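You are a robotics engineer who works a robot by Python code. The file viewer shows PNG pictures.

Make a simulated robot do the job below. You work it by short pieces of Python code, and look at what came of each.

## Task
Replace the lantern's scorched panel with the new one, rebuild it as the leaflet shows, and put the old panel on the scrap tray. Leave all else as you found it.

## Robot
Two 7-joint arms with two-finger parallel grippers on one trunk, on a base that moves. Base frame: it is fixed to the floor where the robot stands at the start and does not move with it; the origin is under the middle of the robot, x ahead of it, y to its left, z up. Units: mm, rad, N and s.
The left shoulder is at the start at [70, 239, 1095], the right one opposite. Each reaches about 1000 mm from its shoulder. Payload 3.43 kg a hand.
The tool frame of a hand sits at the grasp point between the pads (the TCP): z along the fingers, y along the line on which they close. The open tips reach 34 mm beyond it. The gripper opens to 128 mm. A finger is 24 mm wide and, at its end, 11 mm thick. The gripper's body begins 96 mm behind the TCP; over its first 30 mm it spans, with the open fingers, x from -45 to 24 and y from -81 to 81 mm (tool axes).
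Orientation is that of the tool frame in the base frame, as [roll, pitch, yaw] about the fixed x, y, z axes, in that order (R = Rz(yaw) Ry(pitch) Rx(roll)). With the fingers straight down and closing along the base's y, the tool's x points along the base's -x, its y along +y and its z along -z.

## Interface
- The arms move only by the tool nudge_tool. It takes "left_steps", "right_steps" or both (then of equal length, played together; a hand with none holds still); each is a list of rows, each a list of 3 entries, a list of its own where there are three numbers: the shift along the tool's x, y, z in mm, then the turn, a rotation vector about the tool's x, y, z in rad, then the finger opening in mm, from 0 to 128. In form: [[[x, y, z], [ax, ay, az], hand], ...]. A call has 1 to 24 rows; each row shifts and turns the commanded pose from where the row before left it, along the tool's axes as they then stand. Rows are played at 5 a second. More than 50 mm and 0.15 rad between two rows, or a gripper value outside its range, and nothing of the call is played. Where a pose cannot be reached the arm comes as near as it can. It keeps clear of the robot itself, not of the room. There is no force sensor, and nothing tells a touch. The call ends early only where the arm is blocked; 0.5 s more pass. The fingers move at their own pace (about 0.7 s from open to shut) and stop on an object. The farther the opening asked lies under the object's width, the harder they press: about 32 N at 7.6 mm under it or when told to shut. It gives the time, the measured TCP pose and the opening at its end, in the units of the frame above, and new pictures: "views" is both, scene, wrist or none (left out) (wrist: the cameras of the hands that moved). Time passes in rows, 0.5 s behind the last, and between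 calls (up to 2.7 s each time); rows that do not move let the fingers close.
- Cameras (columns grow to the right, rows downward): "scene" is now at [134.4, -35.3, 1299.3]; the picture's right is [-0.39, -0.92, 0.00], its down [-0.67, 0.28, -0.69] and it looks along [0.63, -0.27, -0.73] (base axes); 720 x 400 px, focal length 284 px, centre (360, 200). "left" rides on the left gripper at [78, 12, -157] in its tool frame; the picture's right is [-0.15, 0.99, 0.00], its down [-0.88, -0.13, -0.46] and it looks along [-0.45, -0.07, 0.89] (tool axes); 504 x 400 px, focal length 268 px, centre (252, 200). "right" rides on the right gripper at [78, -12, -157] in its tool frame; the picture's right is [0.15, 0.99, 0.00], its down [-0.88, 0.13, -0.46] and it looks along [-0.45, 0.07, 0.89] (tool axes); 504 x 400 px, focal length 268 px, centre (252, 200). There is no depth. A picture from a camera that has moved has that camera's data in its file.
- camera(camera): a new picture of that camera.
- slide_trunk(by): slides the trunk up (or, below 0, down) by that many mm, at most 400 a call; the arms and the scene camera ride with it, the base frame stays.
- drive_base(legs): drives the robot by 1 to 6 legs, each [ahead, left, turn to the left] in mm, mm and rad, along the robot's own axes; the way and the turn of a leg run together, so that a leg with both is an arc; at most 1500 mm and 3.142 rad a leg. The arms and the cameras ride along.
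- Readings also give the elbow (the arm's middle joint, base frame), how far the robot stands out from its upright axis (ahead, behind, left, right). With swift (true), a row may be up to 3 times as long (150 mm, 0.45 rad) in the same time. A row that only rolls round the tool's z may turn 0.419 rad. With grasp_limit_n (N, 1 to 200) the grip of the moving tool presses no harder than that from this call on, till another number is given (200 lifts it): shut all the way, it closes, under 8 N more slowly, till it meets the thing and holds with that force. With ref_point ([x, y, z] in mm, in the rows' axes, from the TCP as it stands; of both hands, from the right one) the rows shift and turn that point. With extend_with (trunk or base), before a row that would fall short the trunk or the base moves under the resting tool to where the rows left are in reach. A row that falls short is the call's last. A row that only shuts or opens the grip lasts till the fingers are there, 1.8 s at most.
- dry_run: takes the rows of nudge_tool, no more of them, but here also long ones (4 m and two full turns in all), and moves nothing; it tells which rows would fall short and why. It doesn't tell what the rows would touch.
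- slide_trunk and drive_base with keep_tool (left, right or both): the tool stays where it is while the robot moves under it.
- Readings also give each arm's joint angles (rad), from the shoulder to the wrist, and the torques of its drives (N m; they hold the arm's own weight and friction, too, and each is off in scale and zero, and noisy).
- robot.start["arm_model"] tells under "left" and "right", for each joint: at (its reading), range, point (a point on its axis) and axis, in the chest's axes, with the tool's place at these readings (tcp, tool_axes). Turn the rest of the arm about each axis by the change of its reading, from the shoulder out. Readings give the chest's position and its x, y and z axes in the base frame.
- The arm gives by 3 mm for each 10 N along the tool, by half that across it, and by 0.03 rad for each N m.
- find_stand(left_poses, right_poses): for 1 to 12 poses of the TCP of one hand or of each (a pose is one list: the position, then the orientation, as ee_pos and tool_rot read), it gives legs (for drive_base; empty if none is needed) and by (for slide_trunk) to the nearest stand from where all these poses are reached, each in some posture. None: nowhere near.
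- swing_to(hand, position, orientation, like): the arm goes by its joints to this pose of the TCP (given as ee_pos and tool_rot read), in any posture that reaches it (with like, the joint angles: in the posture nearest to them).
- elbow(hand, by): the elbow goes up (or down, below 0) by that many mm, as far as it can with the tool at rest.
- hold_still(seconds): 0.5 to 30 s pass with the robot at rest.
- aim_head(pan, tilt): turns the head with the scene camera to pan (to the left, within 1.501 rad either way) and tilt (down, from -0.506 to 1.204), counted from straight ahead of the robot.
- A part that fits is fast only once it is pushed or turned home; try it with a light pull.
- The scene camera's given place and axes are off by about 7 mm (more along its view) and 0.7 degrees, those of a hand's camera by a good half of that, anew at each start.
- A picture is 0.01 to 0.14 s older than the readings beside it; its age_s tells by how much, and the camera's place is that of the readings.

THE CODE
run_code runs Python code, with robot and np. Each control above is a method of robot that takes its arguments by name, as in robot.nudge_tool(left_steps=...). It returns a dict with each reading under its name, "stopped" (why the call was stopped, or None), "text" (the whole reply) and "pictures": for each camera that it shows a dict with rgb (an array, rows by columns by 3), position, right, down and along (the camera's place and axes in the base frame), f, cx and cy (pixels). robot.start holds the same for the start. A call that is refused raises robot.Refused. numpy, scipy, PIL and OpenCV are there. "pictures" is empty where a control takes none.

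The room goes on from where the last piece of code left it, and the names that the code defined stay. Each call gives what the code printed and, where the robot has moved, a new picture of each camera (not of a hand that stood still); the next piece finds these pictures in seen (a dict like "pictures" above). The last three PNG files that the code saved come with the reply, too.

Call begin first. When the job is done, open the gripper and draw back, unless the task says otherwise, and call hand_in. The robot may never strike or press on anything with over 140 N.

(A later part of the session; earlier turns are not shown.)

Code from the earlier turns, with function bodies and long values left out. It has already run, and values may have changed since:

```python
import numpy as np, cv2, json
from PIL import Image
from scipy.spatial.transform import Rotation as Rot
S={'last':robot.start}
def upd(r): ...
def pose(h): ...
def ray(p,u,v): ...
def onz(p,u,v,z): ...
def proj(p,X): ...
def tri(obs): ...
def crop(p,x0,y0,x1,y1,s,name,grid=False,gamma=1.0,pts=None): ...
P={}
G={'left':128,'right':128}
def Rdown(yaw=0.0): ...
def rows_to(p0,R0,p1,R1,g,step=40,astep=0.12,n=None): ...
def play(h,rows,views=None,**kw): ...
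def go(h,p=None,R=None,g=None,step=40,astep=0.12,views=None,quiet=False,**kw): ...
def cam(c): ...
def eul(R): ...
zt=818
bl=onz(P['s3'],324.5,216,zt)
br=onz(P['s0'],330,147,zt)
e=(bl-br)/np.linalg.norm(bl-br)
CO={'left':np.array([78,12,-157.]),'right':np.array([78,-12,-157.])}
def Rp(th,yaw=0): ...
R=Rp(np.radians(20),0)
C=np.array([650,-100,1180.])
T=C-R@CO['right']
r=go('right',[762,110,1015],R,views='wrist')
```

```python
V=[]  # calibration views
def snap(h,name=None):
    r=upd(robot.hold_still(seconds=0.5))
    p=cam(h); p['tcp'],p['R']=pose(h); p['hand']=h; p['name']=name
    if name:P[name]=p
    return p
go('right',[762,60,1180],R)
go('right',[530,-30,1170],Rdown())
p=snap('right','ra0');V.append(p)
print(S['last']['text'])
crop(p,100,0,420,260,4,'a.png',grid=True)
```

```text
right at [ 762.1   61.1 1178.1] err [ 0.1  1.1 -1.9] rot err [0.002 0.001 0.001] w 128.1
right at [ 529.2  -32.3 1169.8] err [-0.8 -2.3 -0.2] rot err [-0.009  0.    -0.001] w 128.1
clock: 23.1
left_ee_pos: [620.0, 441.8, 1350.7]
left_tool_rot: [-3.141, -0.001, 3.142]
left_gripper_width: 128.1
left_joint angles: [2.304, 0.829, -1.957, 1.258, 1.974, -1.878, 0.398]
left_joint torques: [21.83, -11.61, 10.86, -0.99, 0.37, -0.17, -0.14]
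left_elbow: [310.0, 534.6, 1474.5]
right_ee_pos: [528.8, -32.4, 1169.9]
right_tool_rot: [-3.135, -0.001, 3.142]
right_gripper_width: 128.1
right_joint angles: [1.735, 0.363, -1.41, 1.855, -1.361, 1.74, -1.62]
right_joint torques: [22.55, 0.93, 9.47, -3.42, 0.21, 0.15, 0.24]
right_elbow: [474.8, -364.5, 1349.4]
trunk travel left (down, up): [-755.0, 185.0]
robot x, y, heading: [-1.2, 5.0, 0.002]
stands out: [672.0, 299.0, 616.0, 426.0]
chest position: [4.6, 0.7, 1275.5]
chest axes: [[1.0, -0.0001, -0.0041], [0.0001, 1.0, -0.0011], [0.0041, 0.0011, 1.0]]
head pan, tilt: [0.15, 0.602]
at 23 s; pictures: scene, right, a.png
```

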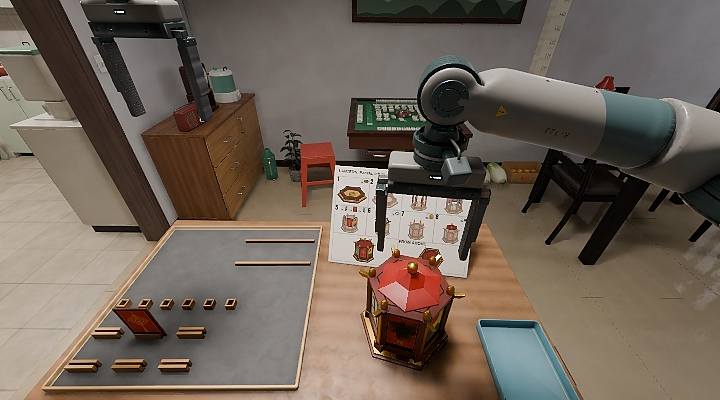

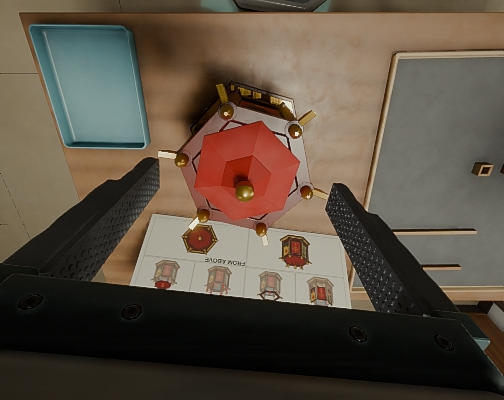

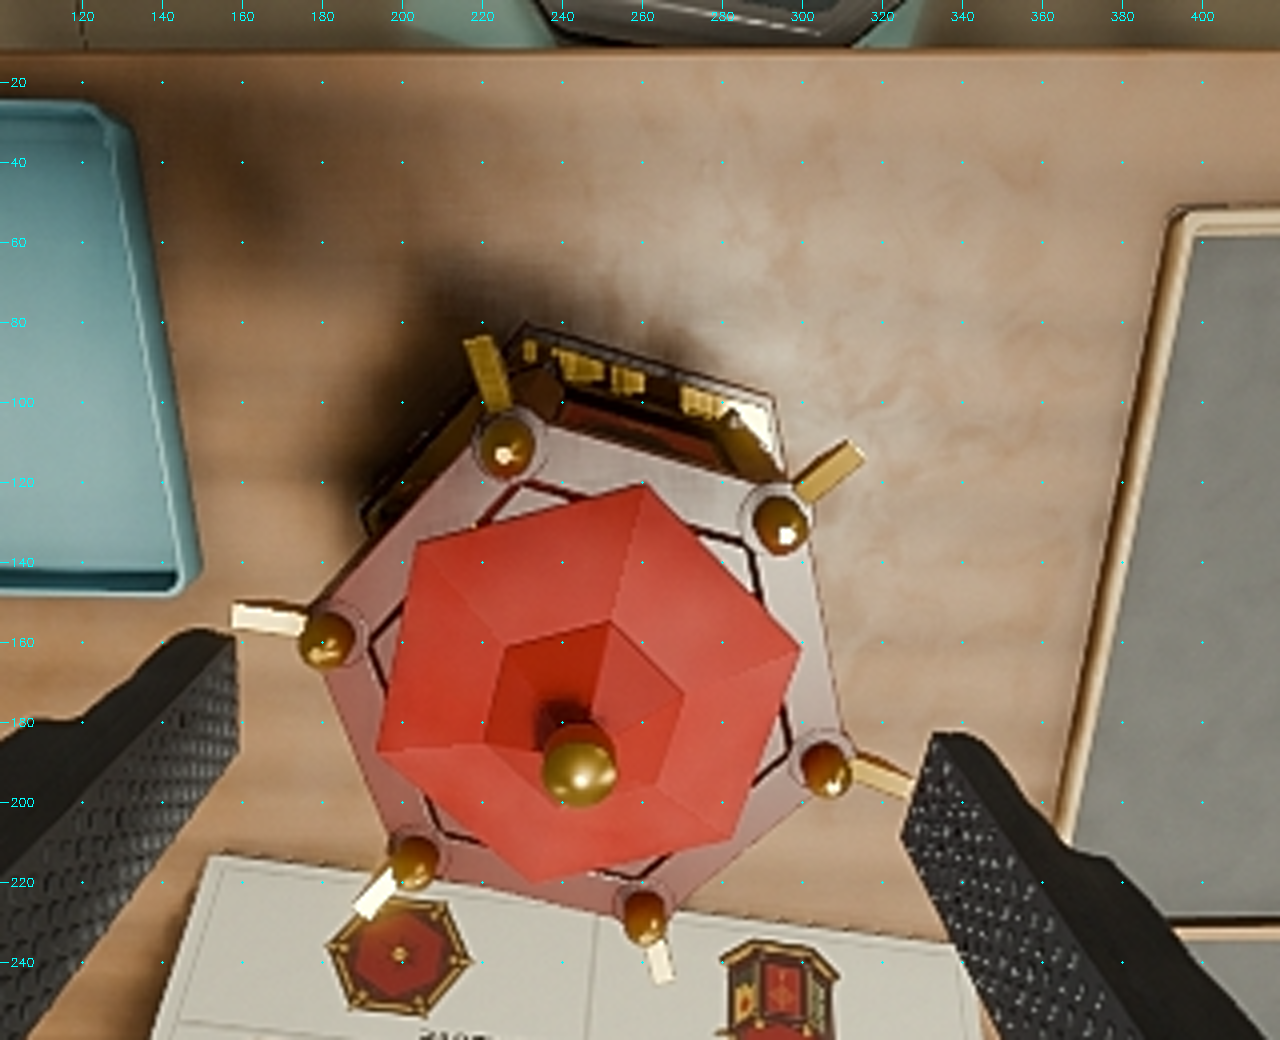

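```python
for nm,yaw,pos in (('ra1',-1.0,[560,-50,1150]),('ra2',1.0,[560,-10,1150]),('ra3',2.0,[530,-10,1150]),('ra4',3.0,[510,-30,1150])):
    p0,R0=pose('right')
    rows=rows_to(p0,R0,pos,Rdown(yaw),128,astep=0.14)
    d=robot.dry_run(right_steps=rows[:24]); print(nm,d['text'][:300])
    go('right',pos,Rdown(yaw),astep=0.14)
    print(S['last']['right_joint angles'])
    V.append(snap('right',nm))
ims=[crop(P[n],100,20,420,270,2.5,None) for n in('ra1','ra2','ra3','ra4')]
Image.fromarray(np.vstack([np.hstack(ims[:2]),np.hstack(ims[2:])])).save('a.png')
```

```text
ra1 every row is in reach
right at [ 560.8  -50.3 1150.2] err [ 0.8 -0.3  0.2] rot err [-0.002 -0.004 -0.004] w 128.1
[1.758, 0.398, -1.501, 1.799, -1.381, 1.667, -0.723]
ra2 every row is in reach
right at [ 560.3   -6.4 1151.4] err [0.3 3.6 1.4] rot err [0.    0.004 0.007] w 128.1
[1.672, 0.297, -1.398, 1.737, -1.44, 1.752, -2.688]
ra3 right hand would fall short: row 4, 5, 6, 7, 8 (row 4: joint 6, 7 at its end (1 is at the shoulder); short by 3.0 mm and 0.14 rad; another posture of the arm reaches the last pose; with extend_with the robot looks for a place from which the rows are in reach)
right at [ 546.9  -10.5 1151.2] err [16.9 -0.5  1.2] rot err [ 0.004  0.002 -0.631] w 128.1
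[1.463, 0.243, -1.105, 1.784, -1.59, 2.018, -2.998]
ra4 right hand would fall short: row 1, 2, 3, 4, 5, 6, 7, 8, 9, 10, 11, 12 (row 1: joint 6, 7 at its end (1 is at the shoulder); short by 4.0 mm and 0.14 rad; another posture of the arm reaches the last pose; with extend_with the robot looks for a place from which the rows are in reach)
right at [ 547.2  -10.4 1151. ] err [37.2 19.6  1. ] rot err [ 0.003  0.004 -1.631] w 128.1
[1.463, 0.243, -1.107, 1.784, -1.59, 2.016, -2.998]
at 32 s; pictures: scene, right, a.png
```

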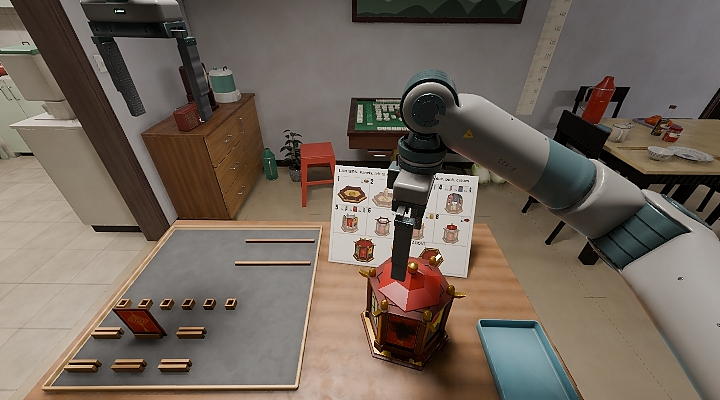

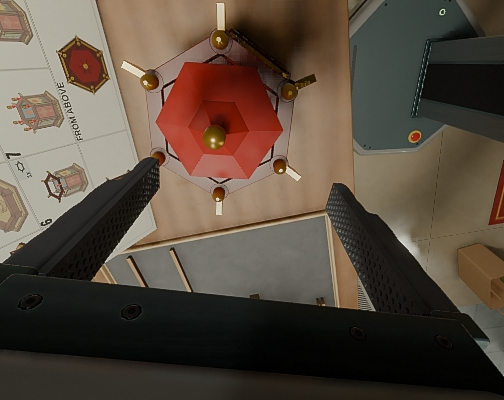

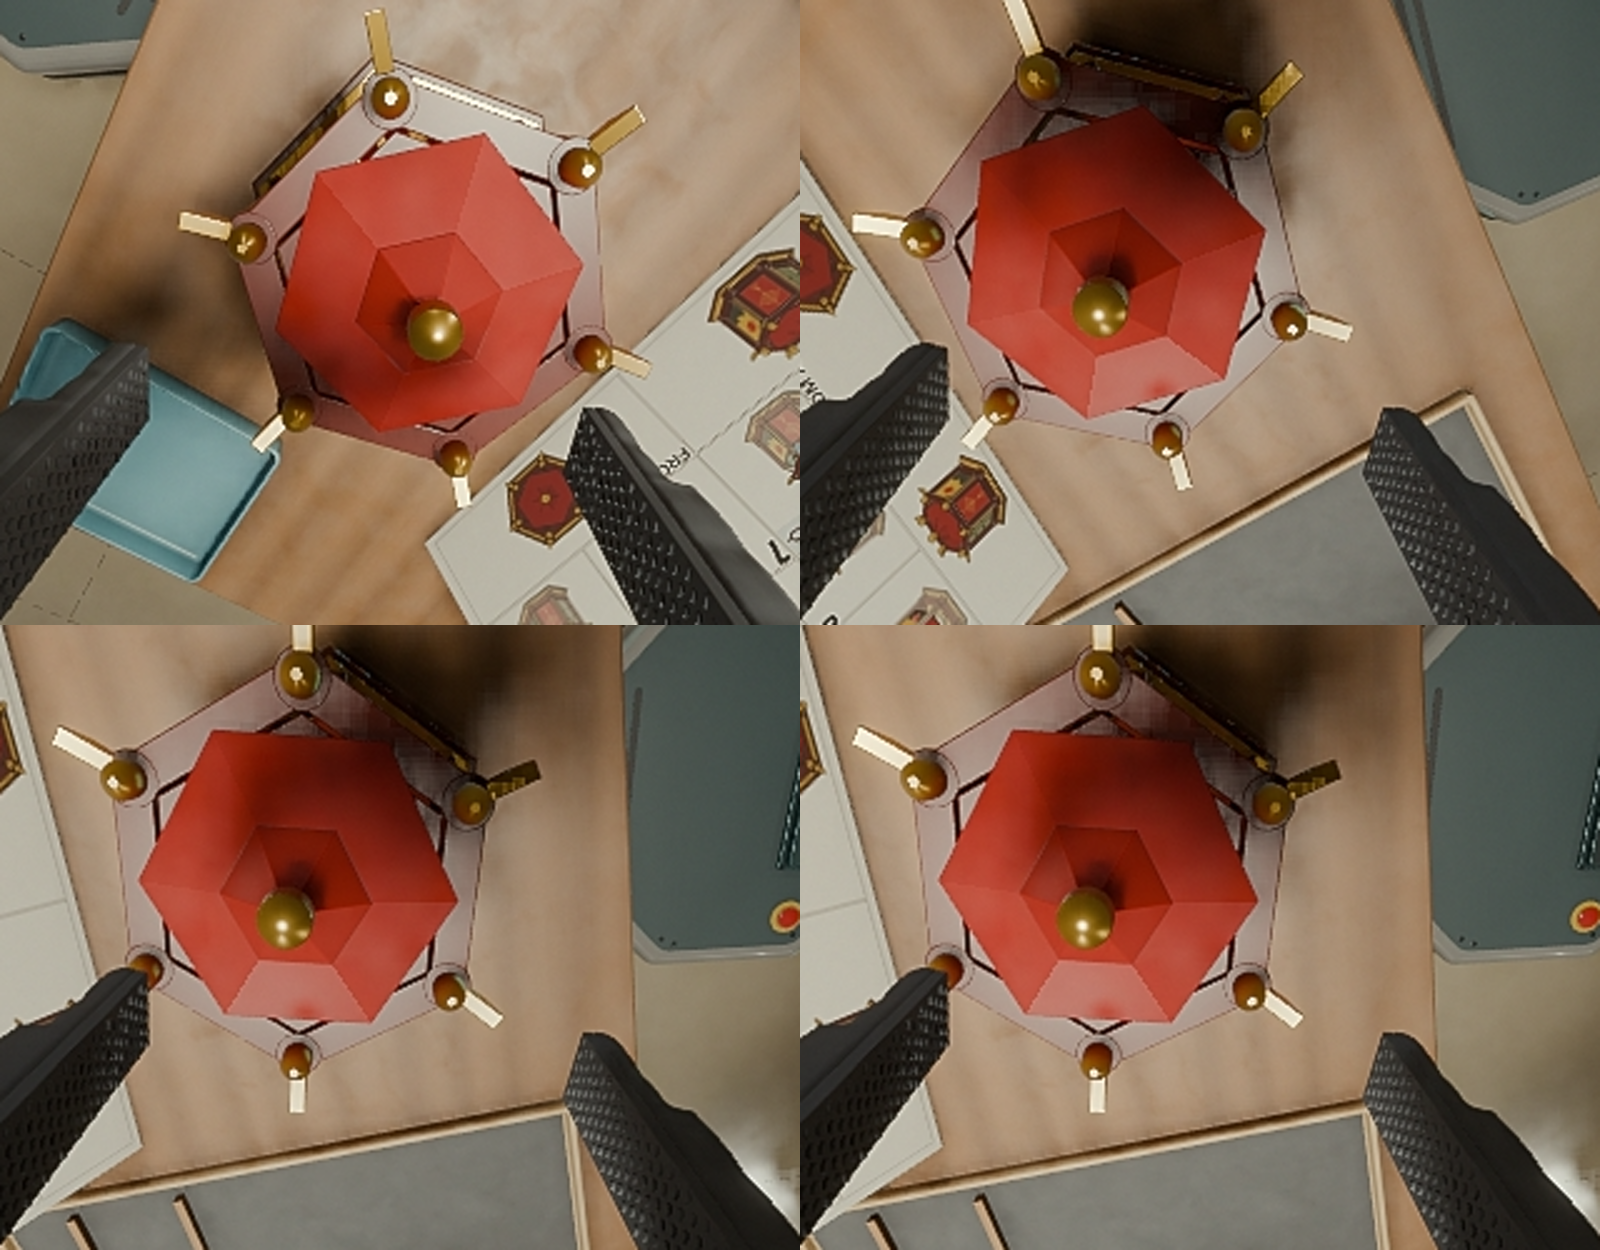

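```python
V=V[:-1]
def go(h,p=None,R=None,g=None,step=40,astep=0.13,views=None,quiet=False,check=True,**kw):
    p0,R0=pose(h)
    if p is None:p=p0
    if R is None:R=R0
    if g is not None: G[h]=g
    rows=rows_to(p0,R0,p,R,G[h],step,astep)
    if check:
        d=robot.dry_run(**{h+'_steps':rows_to(p0,R0,p,R,G[h],n=min(len(rows),24))})
        if 'every row is in reach' not in d['text']: raise RuntimeError(d['text'])
    r=play(h,rows,views,**kw)
    p1,R1=pose(h)
    if not quiet: print(h,'at',p1,'err',np.round(p1-np.array(p),1),'rot err',np.round(Rot.from_matrix(R1@R.T).as_rotvec(),3),'w',r[h+'_gripper_width'])
    if r.get('stopped'): raise RuntimeError('stopped')
    return r
go('right',[560,-40,1170],Rdown(0))
for nm,yaw,pos in (('ra4',-2.0,[540,-60,1150]),('ra5',-2.8,[520,-50,1150]),('ra6',-1.5,[550,-70,1230]),('ra7',0,[620,-50,1130])):
    go('right',pos,Rdown(yaw),astep=0.14)
    print(S['last']['right_joint angles'])
    V.append(snap('right',nm))
ims=[crop(P[n],100,0,420,250,2.5,None) for n in('ra4','ra5','ra6','ra7')]
Image.fromarray(np.vstack([np.hstack(ims[:2]),np.hstack(ims[2:])])).save('a.png')
```

```text
right at [ 559.9  -39.7 1169.8] err [-0.1  0.3 -0.2] rot err [-0.003  0.005 -0.005] w 128.1
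right at [ 541.1  -61.3 1148.8] err [ 1.1 -1.3 -1.2] rot err [ 0.002 -0.008  0.001] w 128.1
[1.852, 0.44, -1.62, 1.88, -1.318, 1.559, 0.29]
right at [ 519.8  -49.  1151.7] err [-0.2  1.   1.7] rot err [-0.003  0.002 -0.008] w 128.1
[1.916, 0.414, -1.688, 1.927, -1.269, 1.489, 1.147]
right at [ 550.7  -71.4 1229.8] err [ 0.7 -1.4 -0.2] rot err [-0.     0.004  0.007] w 128.1
[1.895, 0.436, -1.48, 1.772, -1.234, 1.726, -0.274]
right at [ 619.2  -49.7 1129.7] err [-0.8  0.3 -0.3] rot err [ 0.006 -0.002 -0.003] w 128.1
[1.693, 0.36, -1.484, 1.606, -1.457, 1.688, -1.88]
at 47 s; pictures: scene, right, a.png
```

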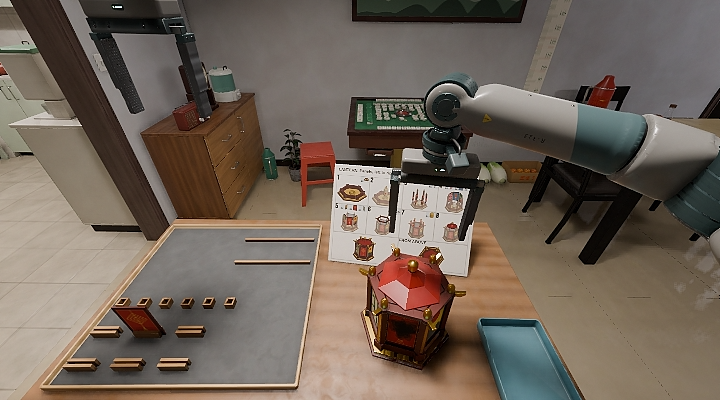

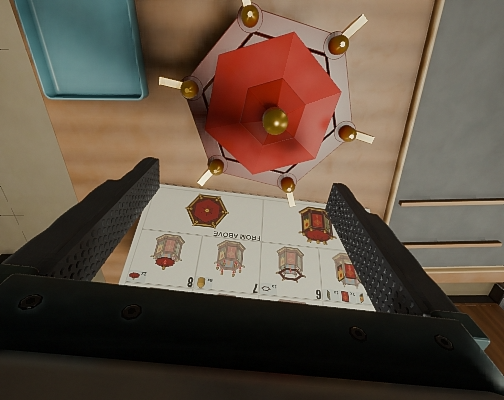

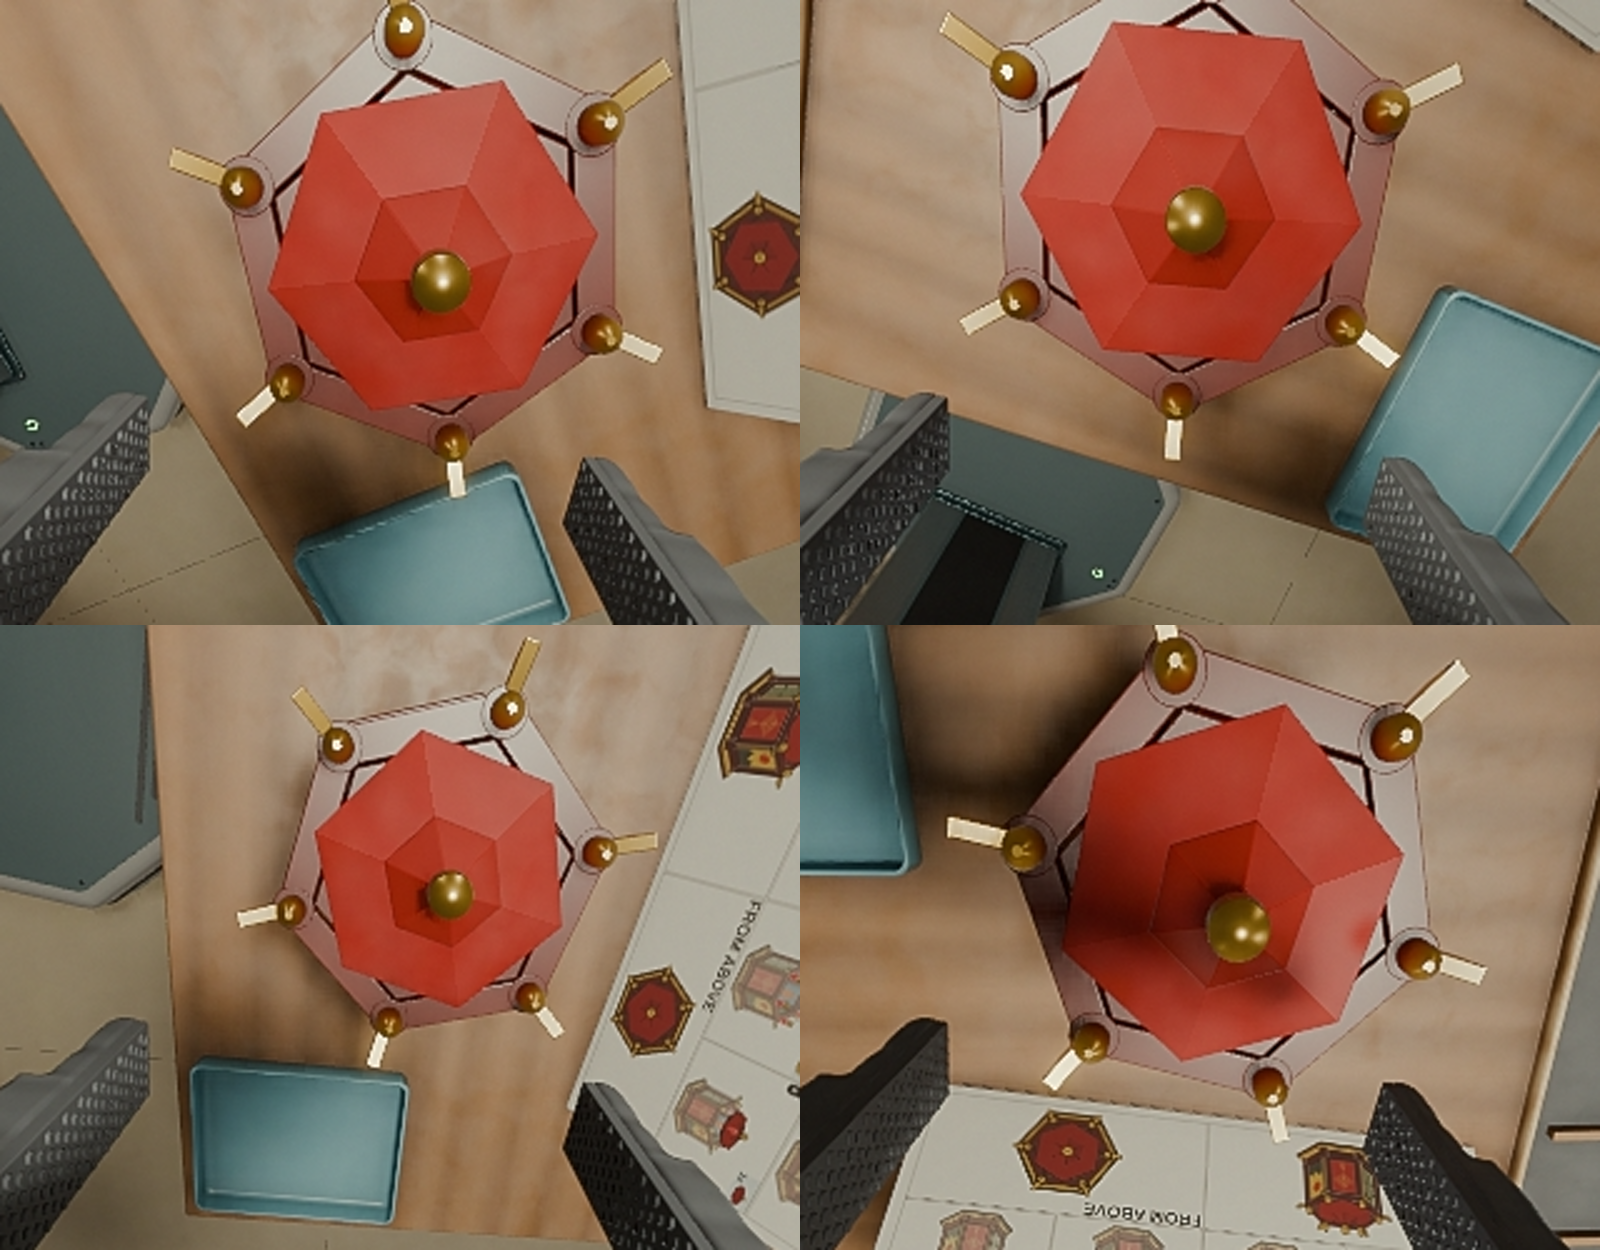

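```python
go('right',[560,-60,1230],Rdown(0))
go('right',[480,-420,1230],Rdown(0))
go('left',[560,-30,1230],Rdown(0))
for nm,yaw,pos in (('la0',0,[560,-40,1150]),('la1',-0.9,[560,-50,1150]),('la2',0.0,[620,-30,1130]),('la3',1.0,[560,-10,1150]),('la4',2.0,[540,-20,1150]),('la5',2.8,[530,-30,1150]),('la6',1.5,[550,-20,1230])):
    try:
        go('left',pos,Rdown(yaw),astep=0.14)
    except RuntimeError as e: print(nm,e); continue
    print(S['last']['left_joint angles'])
    V.append(snap('left',nm))
ims=[crop(p,100,0,420,250,1.6,None) for p in V if p['hand']=='left']
while len(ims)<9: ims.append(ims[0]*0)
Image.fromarray(np.vstack([np.hstack(ims[:3]),np.hstack(ims[3:6]),np.hstack(ims[6:9])])).save('a.png')
```

```text
right at [ 561.3  -58.9 1230.2] err [1.3 1.1 0.2] rot err [ 0.001 -0.002 -0.005] w 128.1
right at [ 482.7 -421.1 1231.1] err [ 2.7 -1.1  1.1] rot err [-0.005  0.006  0.008] w 128.1
left at [ 559.   -26.8 1228.6] err [-1.   3.2 -1.4] rot err [0.001 0.001 0.002] w 128.1
left at [ 561.9  -41.5 1149.2] err [ 1.9 -1.5 -0.8] rot err [0.001 0.001 0.   ] w 128.1
[2.07, 0.15, -1.925, 1.644, 2.059, -1.293, 1.337]
left at [ 559.6  -50.6 1150.4] err [-0.4 -0.6  0.4] rot err [ 0.003 -0.002 -0.004] w 128.1
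[1.977, 0.157, -1.794, 1.63, 1.962, -1.403, 0.492]
left at [ 620.1  -29.7 1129.1] err [ 0.1  0.3 -0.9] rot err [-0.004  0.001  0.003] w 128.1
[1.984, 0.145, -1.936, 1.471, 2.019, -1.33, 1.201]
left at [ 560.3   -9.5 1150.6] err [0.3 0.5 0.6] rot err [ 0.003 -0.001 -0.002] w 128.1
[2.178, 0.173, -2.077, 1.705, 2.159, -1.176, 2.253]
left at [ 541.2  -19.5 1150.5] err [1.2 0.5 0.5] rot err [ 0.    -0.003  0.003] w 128.1
[2.423, -0.012, -2.389, 1.756, 2.538, -0.902, 3.021]
la5 left hand would fall short: row 3, 4, 5, 6 (row 3: joint 3, 5, 7 at its end (1 is at the shoulder); short by 3.0 mm and 0.157 rad; another posture of the arm reaches the last pose; with extend_with the robot looks for a place from which the rows are in reach)
left at [ 549.   -18.3 1230.2] err [-1.   1.7  0.2] rot err [ 0.003 -0.001 -0.002] w 128.1
[2.389, 0.108, -2.175, 1.641, 2.424, -1.187, 2.592]
at 71 s; pictures: scene, right, left, a.png
```

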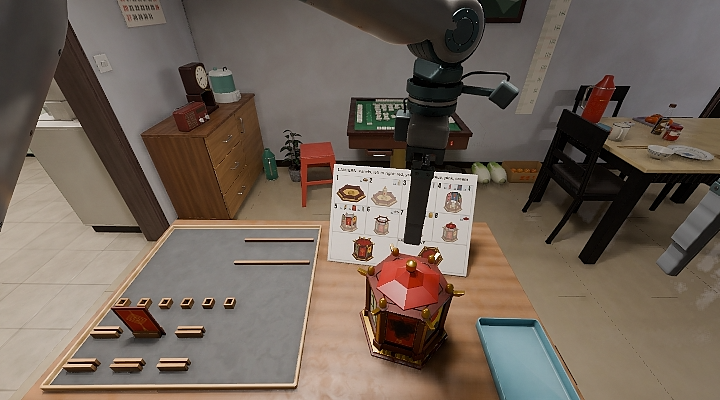

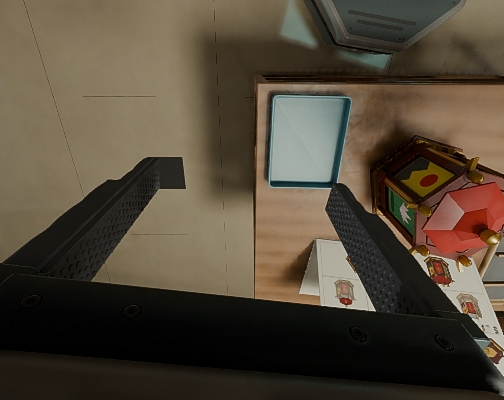

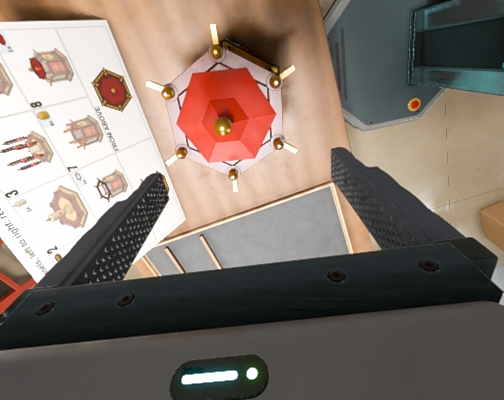

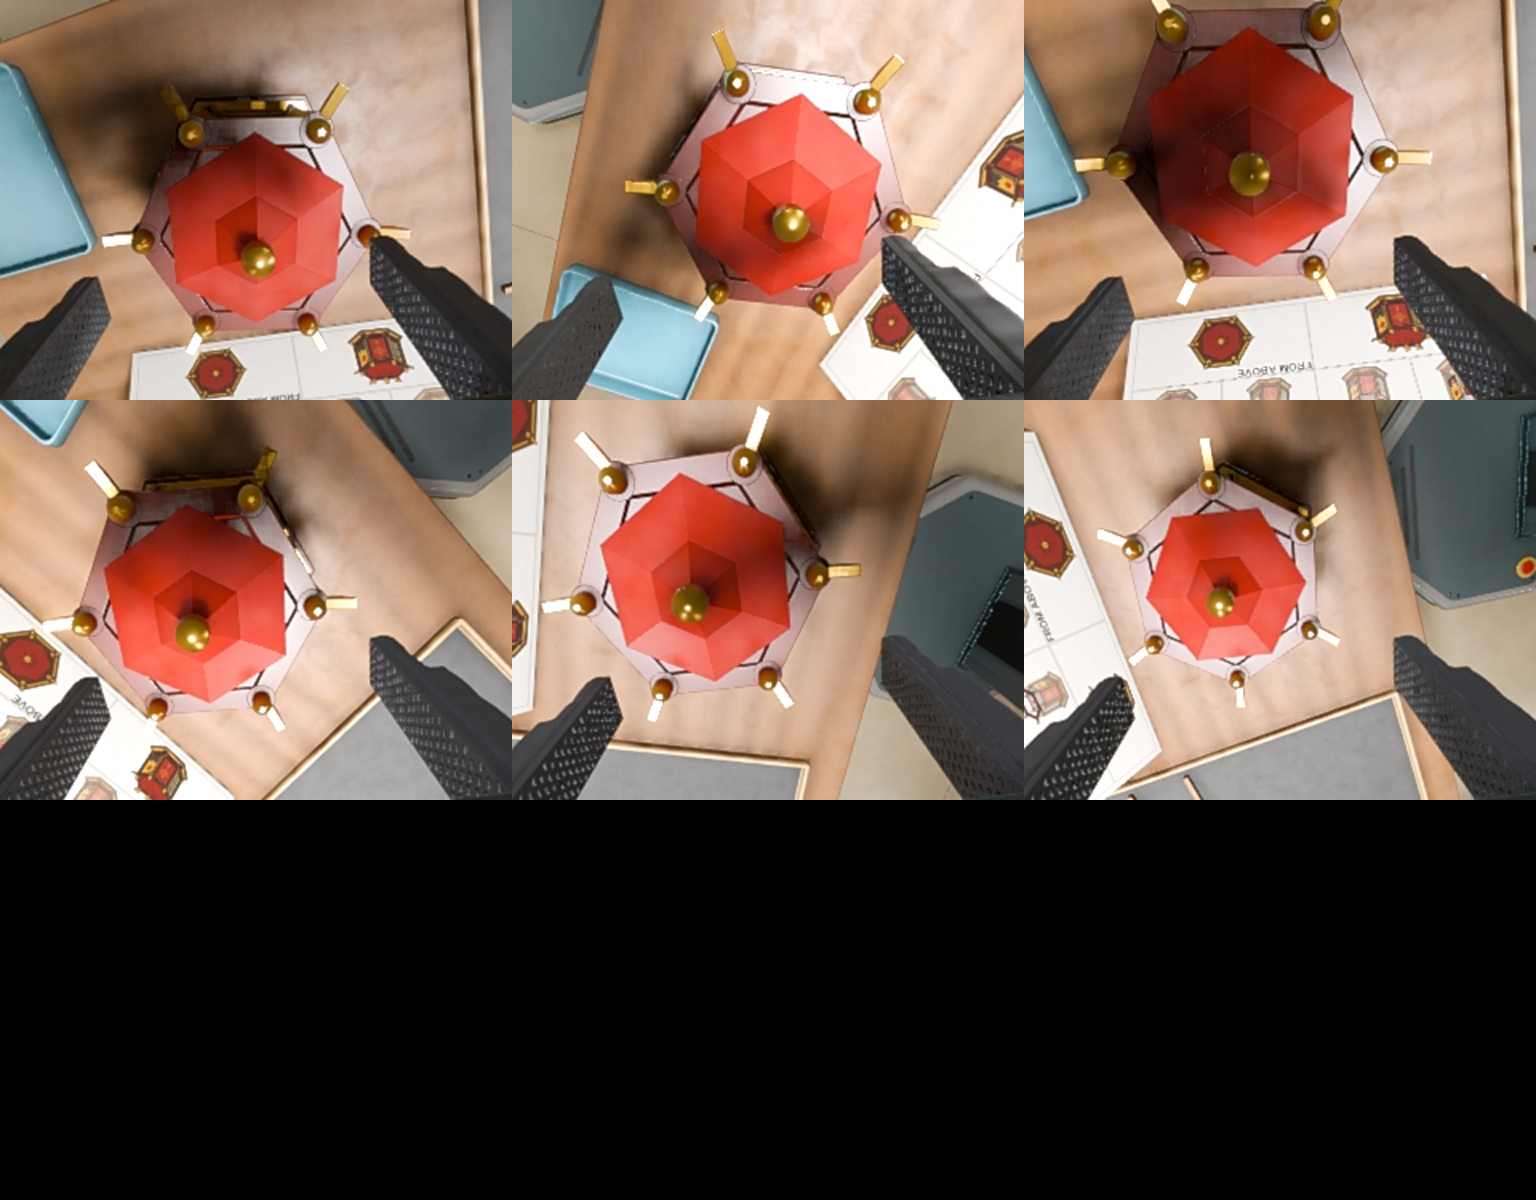

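```python
from scipy import ndimage as ndi
from scipy.optimize import least_squares
def hexcorners(p):
    im=p['rgb'].astype(float)
    r,g,b=im[...,0],im[...,1],im[...,2]
    sc=(r-g)/(r+10)
    m=(sc>0.5)&((g-b)/(r+10)<0.14)&(r>45)
    m=ndi.binary_opening(m,iterations=2)
    m=ndi.binary_closing(m,iterations=1)
    l,n=ndi.label(m); k=np.argmax(ndi.sum(m,l,range(1,n+1)))+1
    m=(l==k).astype(np.uint8)
    c=max(cv2.findContours(m,cv2.RETR_EXTERNAL,cv2.CHAIN_APPROX_NONE)[0],key=len)
    h=cv2.convexHull(c)
    for e in np.arange(1,15,0.5):
        a=cv2.approxPolyDP(h,e,True)
        if len(a)<=6:break
    a=a[:,0].astype(float)
    if len(a)!=6: return None
    cen=a.mean(0)
    red=r-g
    for it in range(2):
        L=[]
        for i in range(6):
            A,B=a[i],a[(i+1)%6];t=(B-A)/np.linalg.norm(B-A);nn=np.array([t[1],-t[0]])
            if nn@(A-cen)<0:nn=-nn
            pts=[]
            for s in np.linspace(0.08,0.92,30):
                q=A+s*(B-A);ds=np.arange(-3,3.01,0.25)
                v=ndi.map_coordinates(red,[(q[1]+ds*nn[1]),(q[0]+ds*nn[0])],order=1)
                gr=-np.diff(v);gr=np.clip(gr,0,None)**2
                if gr.sum()>1: pts.append(q+nn*((ds[:-1]+.125)*gr).sum()/gr.sum())
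            vx,vy,x0,y0=cv2.fitLine(np.array(pts,np.float32),cv2.DIST_HUBER,0.3,0.01,0.01).ravel()
            L.append(np.array([vy,-vx,vx*y0-vy*x0]))
        a=np.array([(lambda x:x[:2]/x[2])(np.cross(L[i-1],L[i])) for i in range(6)])
    return a
ims=[]
for p in V:
    p['hex']=hexcorners(p)
    ims.append(crop(p,130,0,370,230,1.3,None,pts=p['hex']))
while len(ims)<15: ims.append(ims[0]*0)
Image.fromarray(np.vstack([np.hstack(ims[i*5:i*5+5]) for i in range(3)])).save('a.png')
for p in V:
    Rc=np.stack([p['right'],p['down'],p['along']],1)
    print(p['name'],p['R'].T@(p['position']-p['tcp']),Rot.from_matrix(p['R'].T@Rc).as_rotvec(), None if p['hex'] is None else np.mean([onz(p,u,v,1020) for u,v in p['hex']],0))
```

```text
ra0 [  77.963  -11.414 -158.55 ] [-0.389 -0.336  1.394] [ 573.617  -34.889 1020.   ]
ra1 [  78.621  -11.41  -157.458] [-0.39  -0.335  1.395] [ 572.284  -32.162 1020.   ]
ra2 [  77.385  -12.247 -156.803] [-0.388 -0.34   1.395] [ 582.245  -31.917 1020.   ]
ra3 [  77.584  -12.109 -157.031] [-0.387 -0.337  1.397] [ 581.665  -31.409 1020.   ]
ra4 [  77.954  -12.119 -157.77 ] [-0.392 -0.337  1.395] [ 572.024  -27.568 1020.   ]
ra5 [  76.333  -11.907 -156.749] [-0.39  -0.333  1.394] [ 574.763  -25.423 1020.   ]
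ra6 [  76.505  -12.351 -157.41 ] [-0.389 -0.335  1.395] [ 572.299  -32.994 1020.   ]
ra7 [  76.036  -12.719 -157.379] [-0.391 -0.339  1.396] [ 580.87   -37.538 1020.   ]
la0 [  79.753   11.626 -157.713] [-0.353 -0.408  1.682] [ 566.168  -33.838 1020.   ]
la1 [  77.925   11.645 -156.537] [-0.349 -0.406  1.682] [ 567.431  -25.146 1020.   ]
la2 [  78.112   11.832 -155.847] [-0.351 -0.407  1.681] [ 572.889  -36.64  1020.   ]
la3 [  78.482   10.305 -158.83 ] [-0.351 -0.404  1.682] [ 574.487  -39.769 1020.   ]
la4 [  77.846   14.028 -157.959] [-0.351 -0.406  1.681] [ 582.642  -37.316 1020.   ]
la6 [  79.101   13.022 -157.246] [-0.35  -0.406  1.682] [ 579.358  -38.811 1020.   ]
at 71 s; pictures: a.png
```

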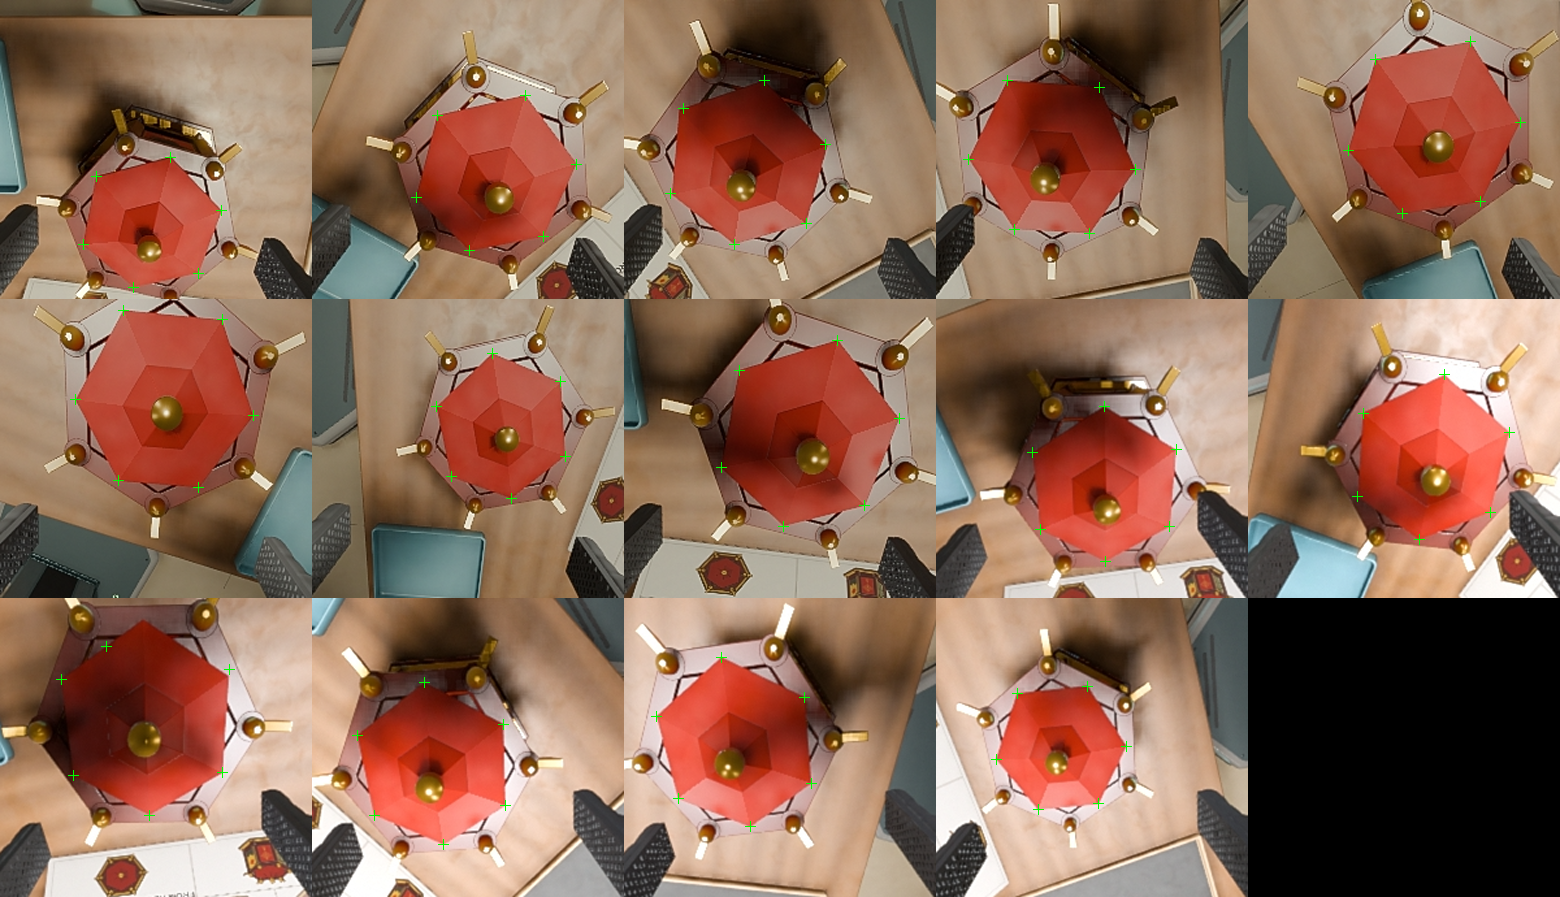

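```python
def camR(p):
    Rc=np.stack([p['right'],p['down'],p['along']],1).astype(float)
    u,s,vt=np.linalg.svd(Rc);return u@vt
def corr(p,c):
    Rc=camR(p);q=dict(p)
    q['position']=np.array(p['position'])+Rc@c[:3]
    R2=Rc@Rot.from_rotvec(c[3:6]).as_matrix()
    q['right'],q['down'],q['along']=R2.T
    return q
def hexpts(cx,cy,z,r,a): 
    t=a+np.arange(6)*np.pi/3
    return np.stack([cx+r*np.cos(t),cy+r*np.sin(t),np.full(6,z)],1)
VV=[p for p in V if p['name']!='la2']
x0=np.array([576,-33,1020,70,-0.12])
for p in VV:
    w=np.array([onz(p,u,v,1020) for u,v in p['hex']]);w-=w.mean(0)
    ang=np.arctan2(w[:,1],w[:,0]);k=np.round((ang+0.12)/(np.pi/3)).astype(int)%6
    p['hexo']=p['hex'][np.argsort(k)]
    print(p['name'],np.sort(k),np.linalg.norm(w,axis=1).mean(),np.angle(np.exp(6j*ang).mean())/6)
def res(x,raw=False):
    out=[]
    H=hexpts(*x[:5])
    for p in VV:
        c=x[5:11] if p['hand']=='right' else x[11:17]
        out.append((proj(corr(p,c),H)-p['hexo']).ravel())
    if raw:return out
    pr=np.r_[x[5:8]/4,x[8:11]/0.007,x[11:14]/4,x[14:17]/0.007]*0.4
    return np.r_[np.concatenate(out),pr]
s=least_squares(res,np.r_[x0,np.zeros(12)],loss='soft_l1',f_scale=0.5,x_scale='jac')
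print(s.x)
for p,o in zip(VV,res(s.x,True)):print(p['name'],o.reshape(6,2).mean(0),o.reshape(6,2).std(0))
```

```text
ra0 [0 1 2 3 4 5] 68.28775946372134 -0.11963410655198552
ra1 [0 1 2 3 4 5] 67.71962399511524 -0.12203858972802513
ra2 [0 1 2 3 4 5] 67.4506793162127 -0.12567086639668212
ra3 [0 1 2 3 4 5] 67.661499909197 -0.12138516092674721
ra4 [0 1 2 3 4 5] 67.80265035101405 -0.12086594558250531
ra5 [0 1 2 3 4 5] 67.74762124138168 -0.1222572420908949
ra6 [0 1 2 3 4 5] 68.92997097327735 -0.12015495059350974
ra7 [0 1 2 3 4 5] 67.12075217839379 -0.12057462261010919
la0 [0 1 2 3 4 5] 66.08241789661874 -0.12530407693972567
la1 [0 1 2 3 4 5] 66.00706810532849 -0.12558591898534252
la3 [0 1 2 3 4 5] 66.10663138643726 -0.12595037885241464
la4 [0 1 2 3 4 5] 65.93782528228728 -0.12347108604788376
la6 [0 1 2 3 4 5] 67.39261522527264 -0.12345406614808462
[580.135 -29.544 983.753  75.084  -0.126   5.264  -3.791   2.811   0.008  -0.      0.004   7.505   2.516  -2.675  -0.002  -0.005  -0.001]
ra0 [0.02  0.044] [0.06  0.132]
ra1 [-0.132 -0.119] [0.142 0.303]
ra2 [ 0.336 -0.536] [1.58  0.492]
ra3 [-0.119  0.207] [0.129 0.067]
ra4 [0.152 0.34 ] [0.19  0.134]
ra5 [-0.242 -0.008] [0.189 0.13 ]
ra6 [-0.    -0.116] [0.081 0.2  ]
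ra7 [ 0.102 -0.09 ] [0.073 0.141]
la0 [-0.455 -0.046] [0.199 0.178]
la1 [0.331 0.089] [0.158 0.113]
la3 [0.722 0.328] [0.238 0.306]
la4 [-0.272 -0.396] [0.109 0.086]
la6 [-0.131  0.077] [0.138 0.18 ]
at 71 s; pictures: none, as the robot has not moved
```

```python
CAL={'right':s.x[5:11].copy(),'left':s.x[11:17].copy()}
# nominal mounts
MT={}
for h in('left','right'):
    ps=[p for p in V if p['hand']==h]
    MT[h]=(np.mean([p['R'].T@(p['position']-p['tcp']) for p in ps],0),Rot.from_matrix([p['R'].T@camR(p) for p in ps]).mean().as_matrix())
    print(h,MT[h][0]);print(MT[h][1].T)
def toolcam(h,c=None):
    t,Rm=CO[h],MT[h][1]
    p=dict(position=t,right=Rm[:,0],down=Rm[:,1],along=Rm[:,2],f=267.6,cx=252,cy=200)
    return corr(p,CAL[h] if c is None else c)
tips=np.array([[12,-64,34],[-12,-64,34],[12,64,34],[-12,64,34]])
for h in('right','left'):
    print(h,proj(toolcam(h,np.zeros(6)),tips).round(1).tolist(),proj(toolcam(h),tips).round(1).tolist())
a=np.hstack([crop(P['ra5'],120,140,180,220,10,None,grid=10,gamma=.6),crop(P['ra5'],310,160,370,240,10,None,grid=10,gamma=.6)])
b=np.hstack([crop(P['la4'],130,155,190,235,10,None,grid=10,gamma=.6),crop(P['la3'],315,130,375,210,10,None,grid=10,gamma=.6)])
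Image.fromarray(a).save('a.png');Image.fromarray(b).save('b.png')
```

```text
left [  78.536   12.076 -157.355]
[[-0.146  0.989 -0.   ]
 [-0.88  -0.13  -0.456]
 [-0.452 -0.067  0.89 ]]
right [  77.298  -12.035 -157.394]
[[ 0.147  0.989  0.   ]
 [-0.881  0.131 -0.456]
 [-0.451  0.066  0.89 ]]
right [[168.8, 151.3], [168.6, 181.2], [337.7, 175.2], [329.0, 202.7]] [[160.3, 158.6], [160.6, 188.6], [331.8, 181.8], [323.5, 209.4]]
left [[166.3, 174.9], [175.0, 202.4], [335.2, 151.1], [335.4, 181.0]] [[159.3, 171.5], [168.3, 198.7], [325.6, 147.8], [326.3, 177.5]]
at 71 s; pictures: a.png, b.png
```

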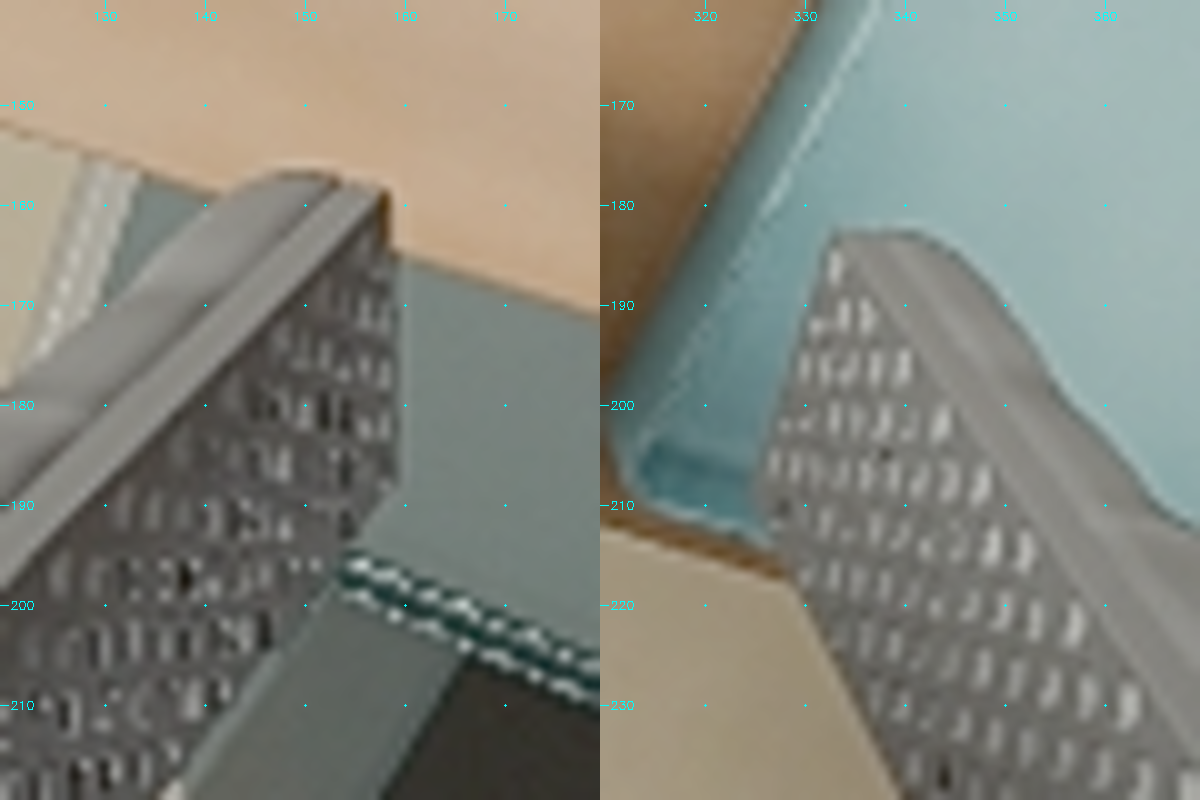

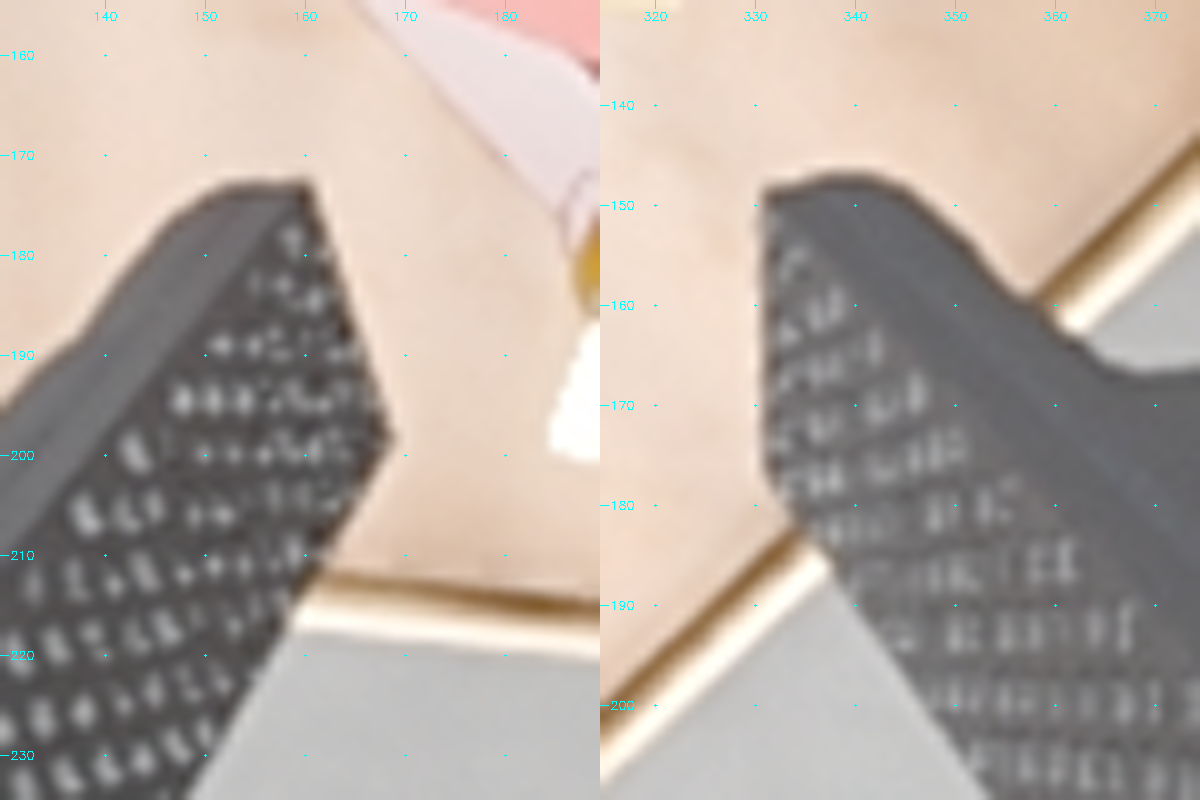

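```python
TIP={'right':np.array([(158.5,158.5),(159.3,188),(333,183),(324.7,208.5)]),'left':np.array([(160.6,172.4),(168.8,198.3),(331,148.3),(331,177)])}
def fromtcp(p):
    h=p['hand'];q=dict(p);q['position']=p['tcp']+p['R']@CO[h]
    q['right'],q['down'],q['along']=(p['R']@MT[h][1]).T
    return q
def mk(useT):
    W=[fromtcp(p) if useT else p for p in VV]
    def res(x,raw=False):
        out=[];H=hexpts(*x[:5])
        for p in W:
            c=x[5:11] if p['hand']=='right' else x[11:17]
            out.append((proj(corr(p,c),H)-p['hexo']).ravel())
        w,hw=x[17],x[18]
        tp=np.array([[w,-hw,34],[-w,-hw,34],[w,hw,34],[-w,hw,34]])
        t=[(proj(toolcam('right',x[5:11]),tp)-TIP['right']).ravel(),(proj(toolcam('left',x[11:17]),tp)-TIP['left']).ravel()]
        if raw:return out,t
        pr=np.r_[x[5:8]/4,x[8:11]/0.007,x[11:14]/4,x[14:17]/0.007,(hw-64)/1]*0.3
        return np.r_[np.concatenate(out)*0.5,np.concatenate(t),pr]
    return res
for useT in(True,False):
    f=mk(useT)
    s2=least_squares(f,np.r_[s.x,12,64],loss='soft_l1',f_scale=0.5,x_scale='jac')
    print(useT,s2.cost,s2.x.round(4).tolist())
    o,t=f(s2.x,True);print(np.array([a.reshape(6,2).mean(0) for a in o]).T.round(1));print(np.round(t,1))
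```

```text
True 7.601863691093414 [578.9219, -29.3759, 988.9196, 72.6441, -0.1214, 4.8269, -4.2162, 7.9193, 0.0074, 0.0019, 0.0012, 1.1559, 3.1393, 3.7504, 0.0043, 0.0125, 0.0007, 11.1544, 63.4651]
[[ 0.3  0.9 -0.7 -0.5  0.2 -0.  -0.3 -0.  -0.2 -0.  -0.2  1.7 -0.2]
 [ 0.7 -1.4 -0.4 -0.3  0.4  0.4 -0.6  0.6 -0.2 -0.   0.2  0.3 -0.3]]
[[ 0.2  0.1 -0.3 -0.8 -0.1 -0.2  0.1  0.6]
 [-0.1 -0.1  0.1  0.3 -0.3  0.1  0.  -0.3]]
False 4.681305183497626 [580.0176, -29.5148, 984.6115, 74.8539, -0.1231, 5.2299, -3.9059, 2.6366, 0.0076, 0.0005, 0.0025, 1.6354, 2.3985, -1.9452, -0.0019, 0.0108, 0.0015, 11.4897, 65.1746]
[[-0.1 -0.2  0.4 -0.1  0.1 -0.2 -0.   0.2 -0.2  0.7  0.9 -0.1 -0.8]
 [ 0.1 -0.1 -0.6  0.2  0.4  0.  -0.2 -0.1  0.   0.1  0.3 -0.4  0. ]]
[[ 0.2  0.3 -0.3 -0.5 -0.  -0.3  0.2  0.6]
 [-0.2 -0.   0.1  0.3 -0.4  0.  -0.1 -0.3]]
at 71 s; pictures: none, as the robot has not moved
```

```python
CAL={'right':s2.x[5:11].copy(),'left':s2.x[11:17].copy()}
LC=s2.x[:2].copy(); LA=s2.x[4]
def cc(p): return corr(p,CAL[p['hand']])
def tcpof(p):
    h=p['hand'];R=camR(p)@MT[h][1].T
    return np.array(p['position'])-R@CO[h],R
def snap(h,name=None,wait=False):
    if wait: upd(robot.hold_still(seconds=0.5))
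    p=cam(h); p['hand']=h; p['name']=name; p['tcpr'],p['Rr']=pose(h)
    p['tcp'],p['R']=tcpof(p)
    q=cc(p); q['raw']=p
    if name:P[name]=q
    return q
for p in V: P[p['name']]=cc(p)
go('left',[560,20,1230],Rdown(0))
go('left',[560,330,1230],Rdown(0))
Rs=Rp(np.radians(50),np.radians(60))
d=np.array([np.cos(np.radians(60)),np.sin(np.radians(60)),0])
C=np.r_[LC,1040]-d*340
T=C-Rs@CO['right'];print(C,T)
p0,R0=pose('right')
print(robot.dry_run(right_steps=rows_to(p0,R0,T,Rs,128))['text'])
```

```text
left at [ 560.3   19.8 1230.6] err [ 0.3 -0.2  0.6] rot err [-0.003  0.005 -0.004] w 128.1
left at [ 558.1  329.2 1228.5] err [-1.9 -0.8 -1.5] rot err [-0.001 -0.003  0.004] w 128.1
[ 410.018 -323.963 1040.   ] [ 484.828 -170.387  998.834]
every row is in reach
at 77 s; pictures: scene, left
```

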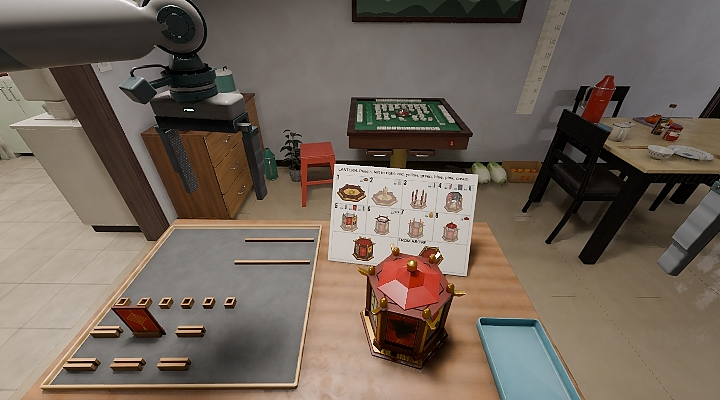

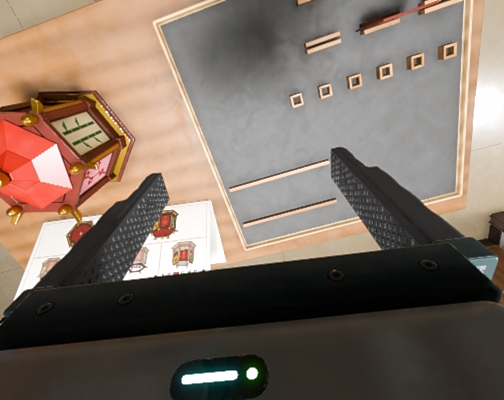

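```python
go('right',T-d*80+[0,0,60],Rs)
go('right',T-d*10,Rs)
p=snap('right','rs0')
print(S['last']['right_joint angles'],S['last']['right_elbow'])
crop(p['rgb'][::-1,::-1],130,140,400,400,5,'a.png',gamma=0.7)
```

```text
Traceback (most recent call last):
  File "code17", line 2, in <module>
    go('right',T-d*80+[0,0,60],Rs)
    ~~^^^^^^^^^^^^^^^^^^^^^^^^^^^^
  File "code10", line 11, in go
    if 'every row is in reach' not in d['text']: raise RuntimeError(d['text'])
                                                 ^^^^^^^^^^^^^^^^^^^^^^^^^^^^^
RuntimeError: right hand would fall short: row 10, 11 (row 10: joint 7 at its end (1 is at the shoulder); short by 11.0 mm and 0.07 rad; another posture of the arm reaches the last pose; with extend_with the robot looks for a place from which the rows are in reach)
at 77 s; pictures: scene
```

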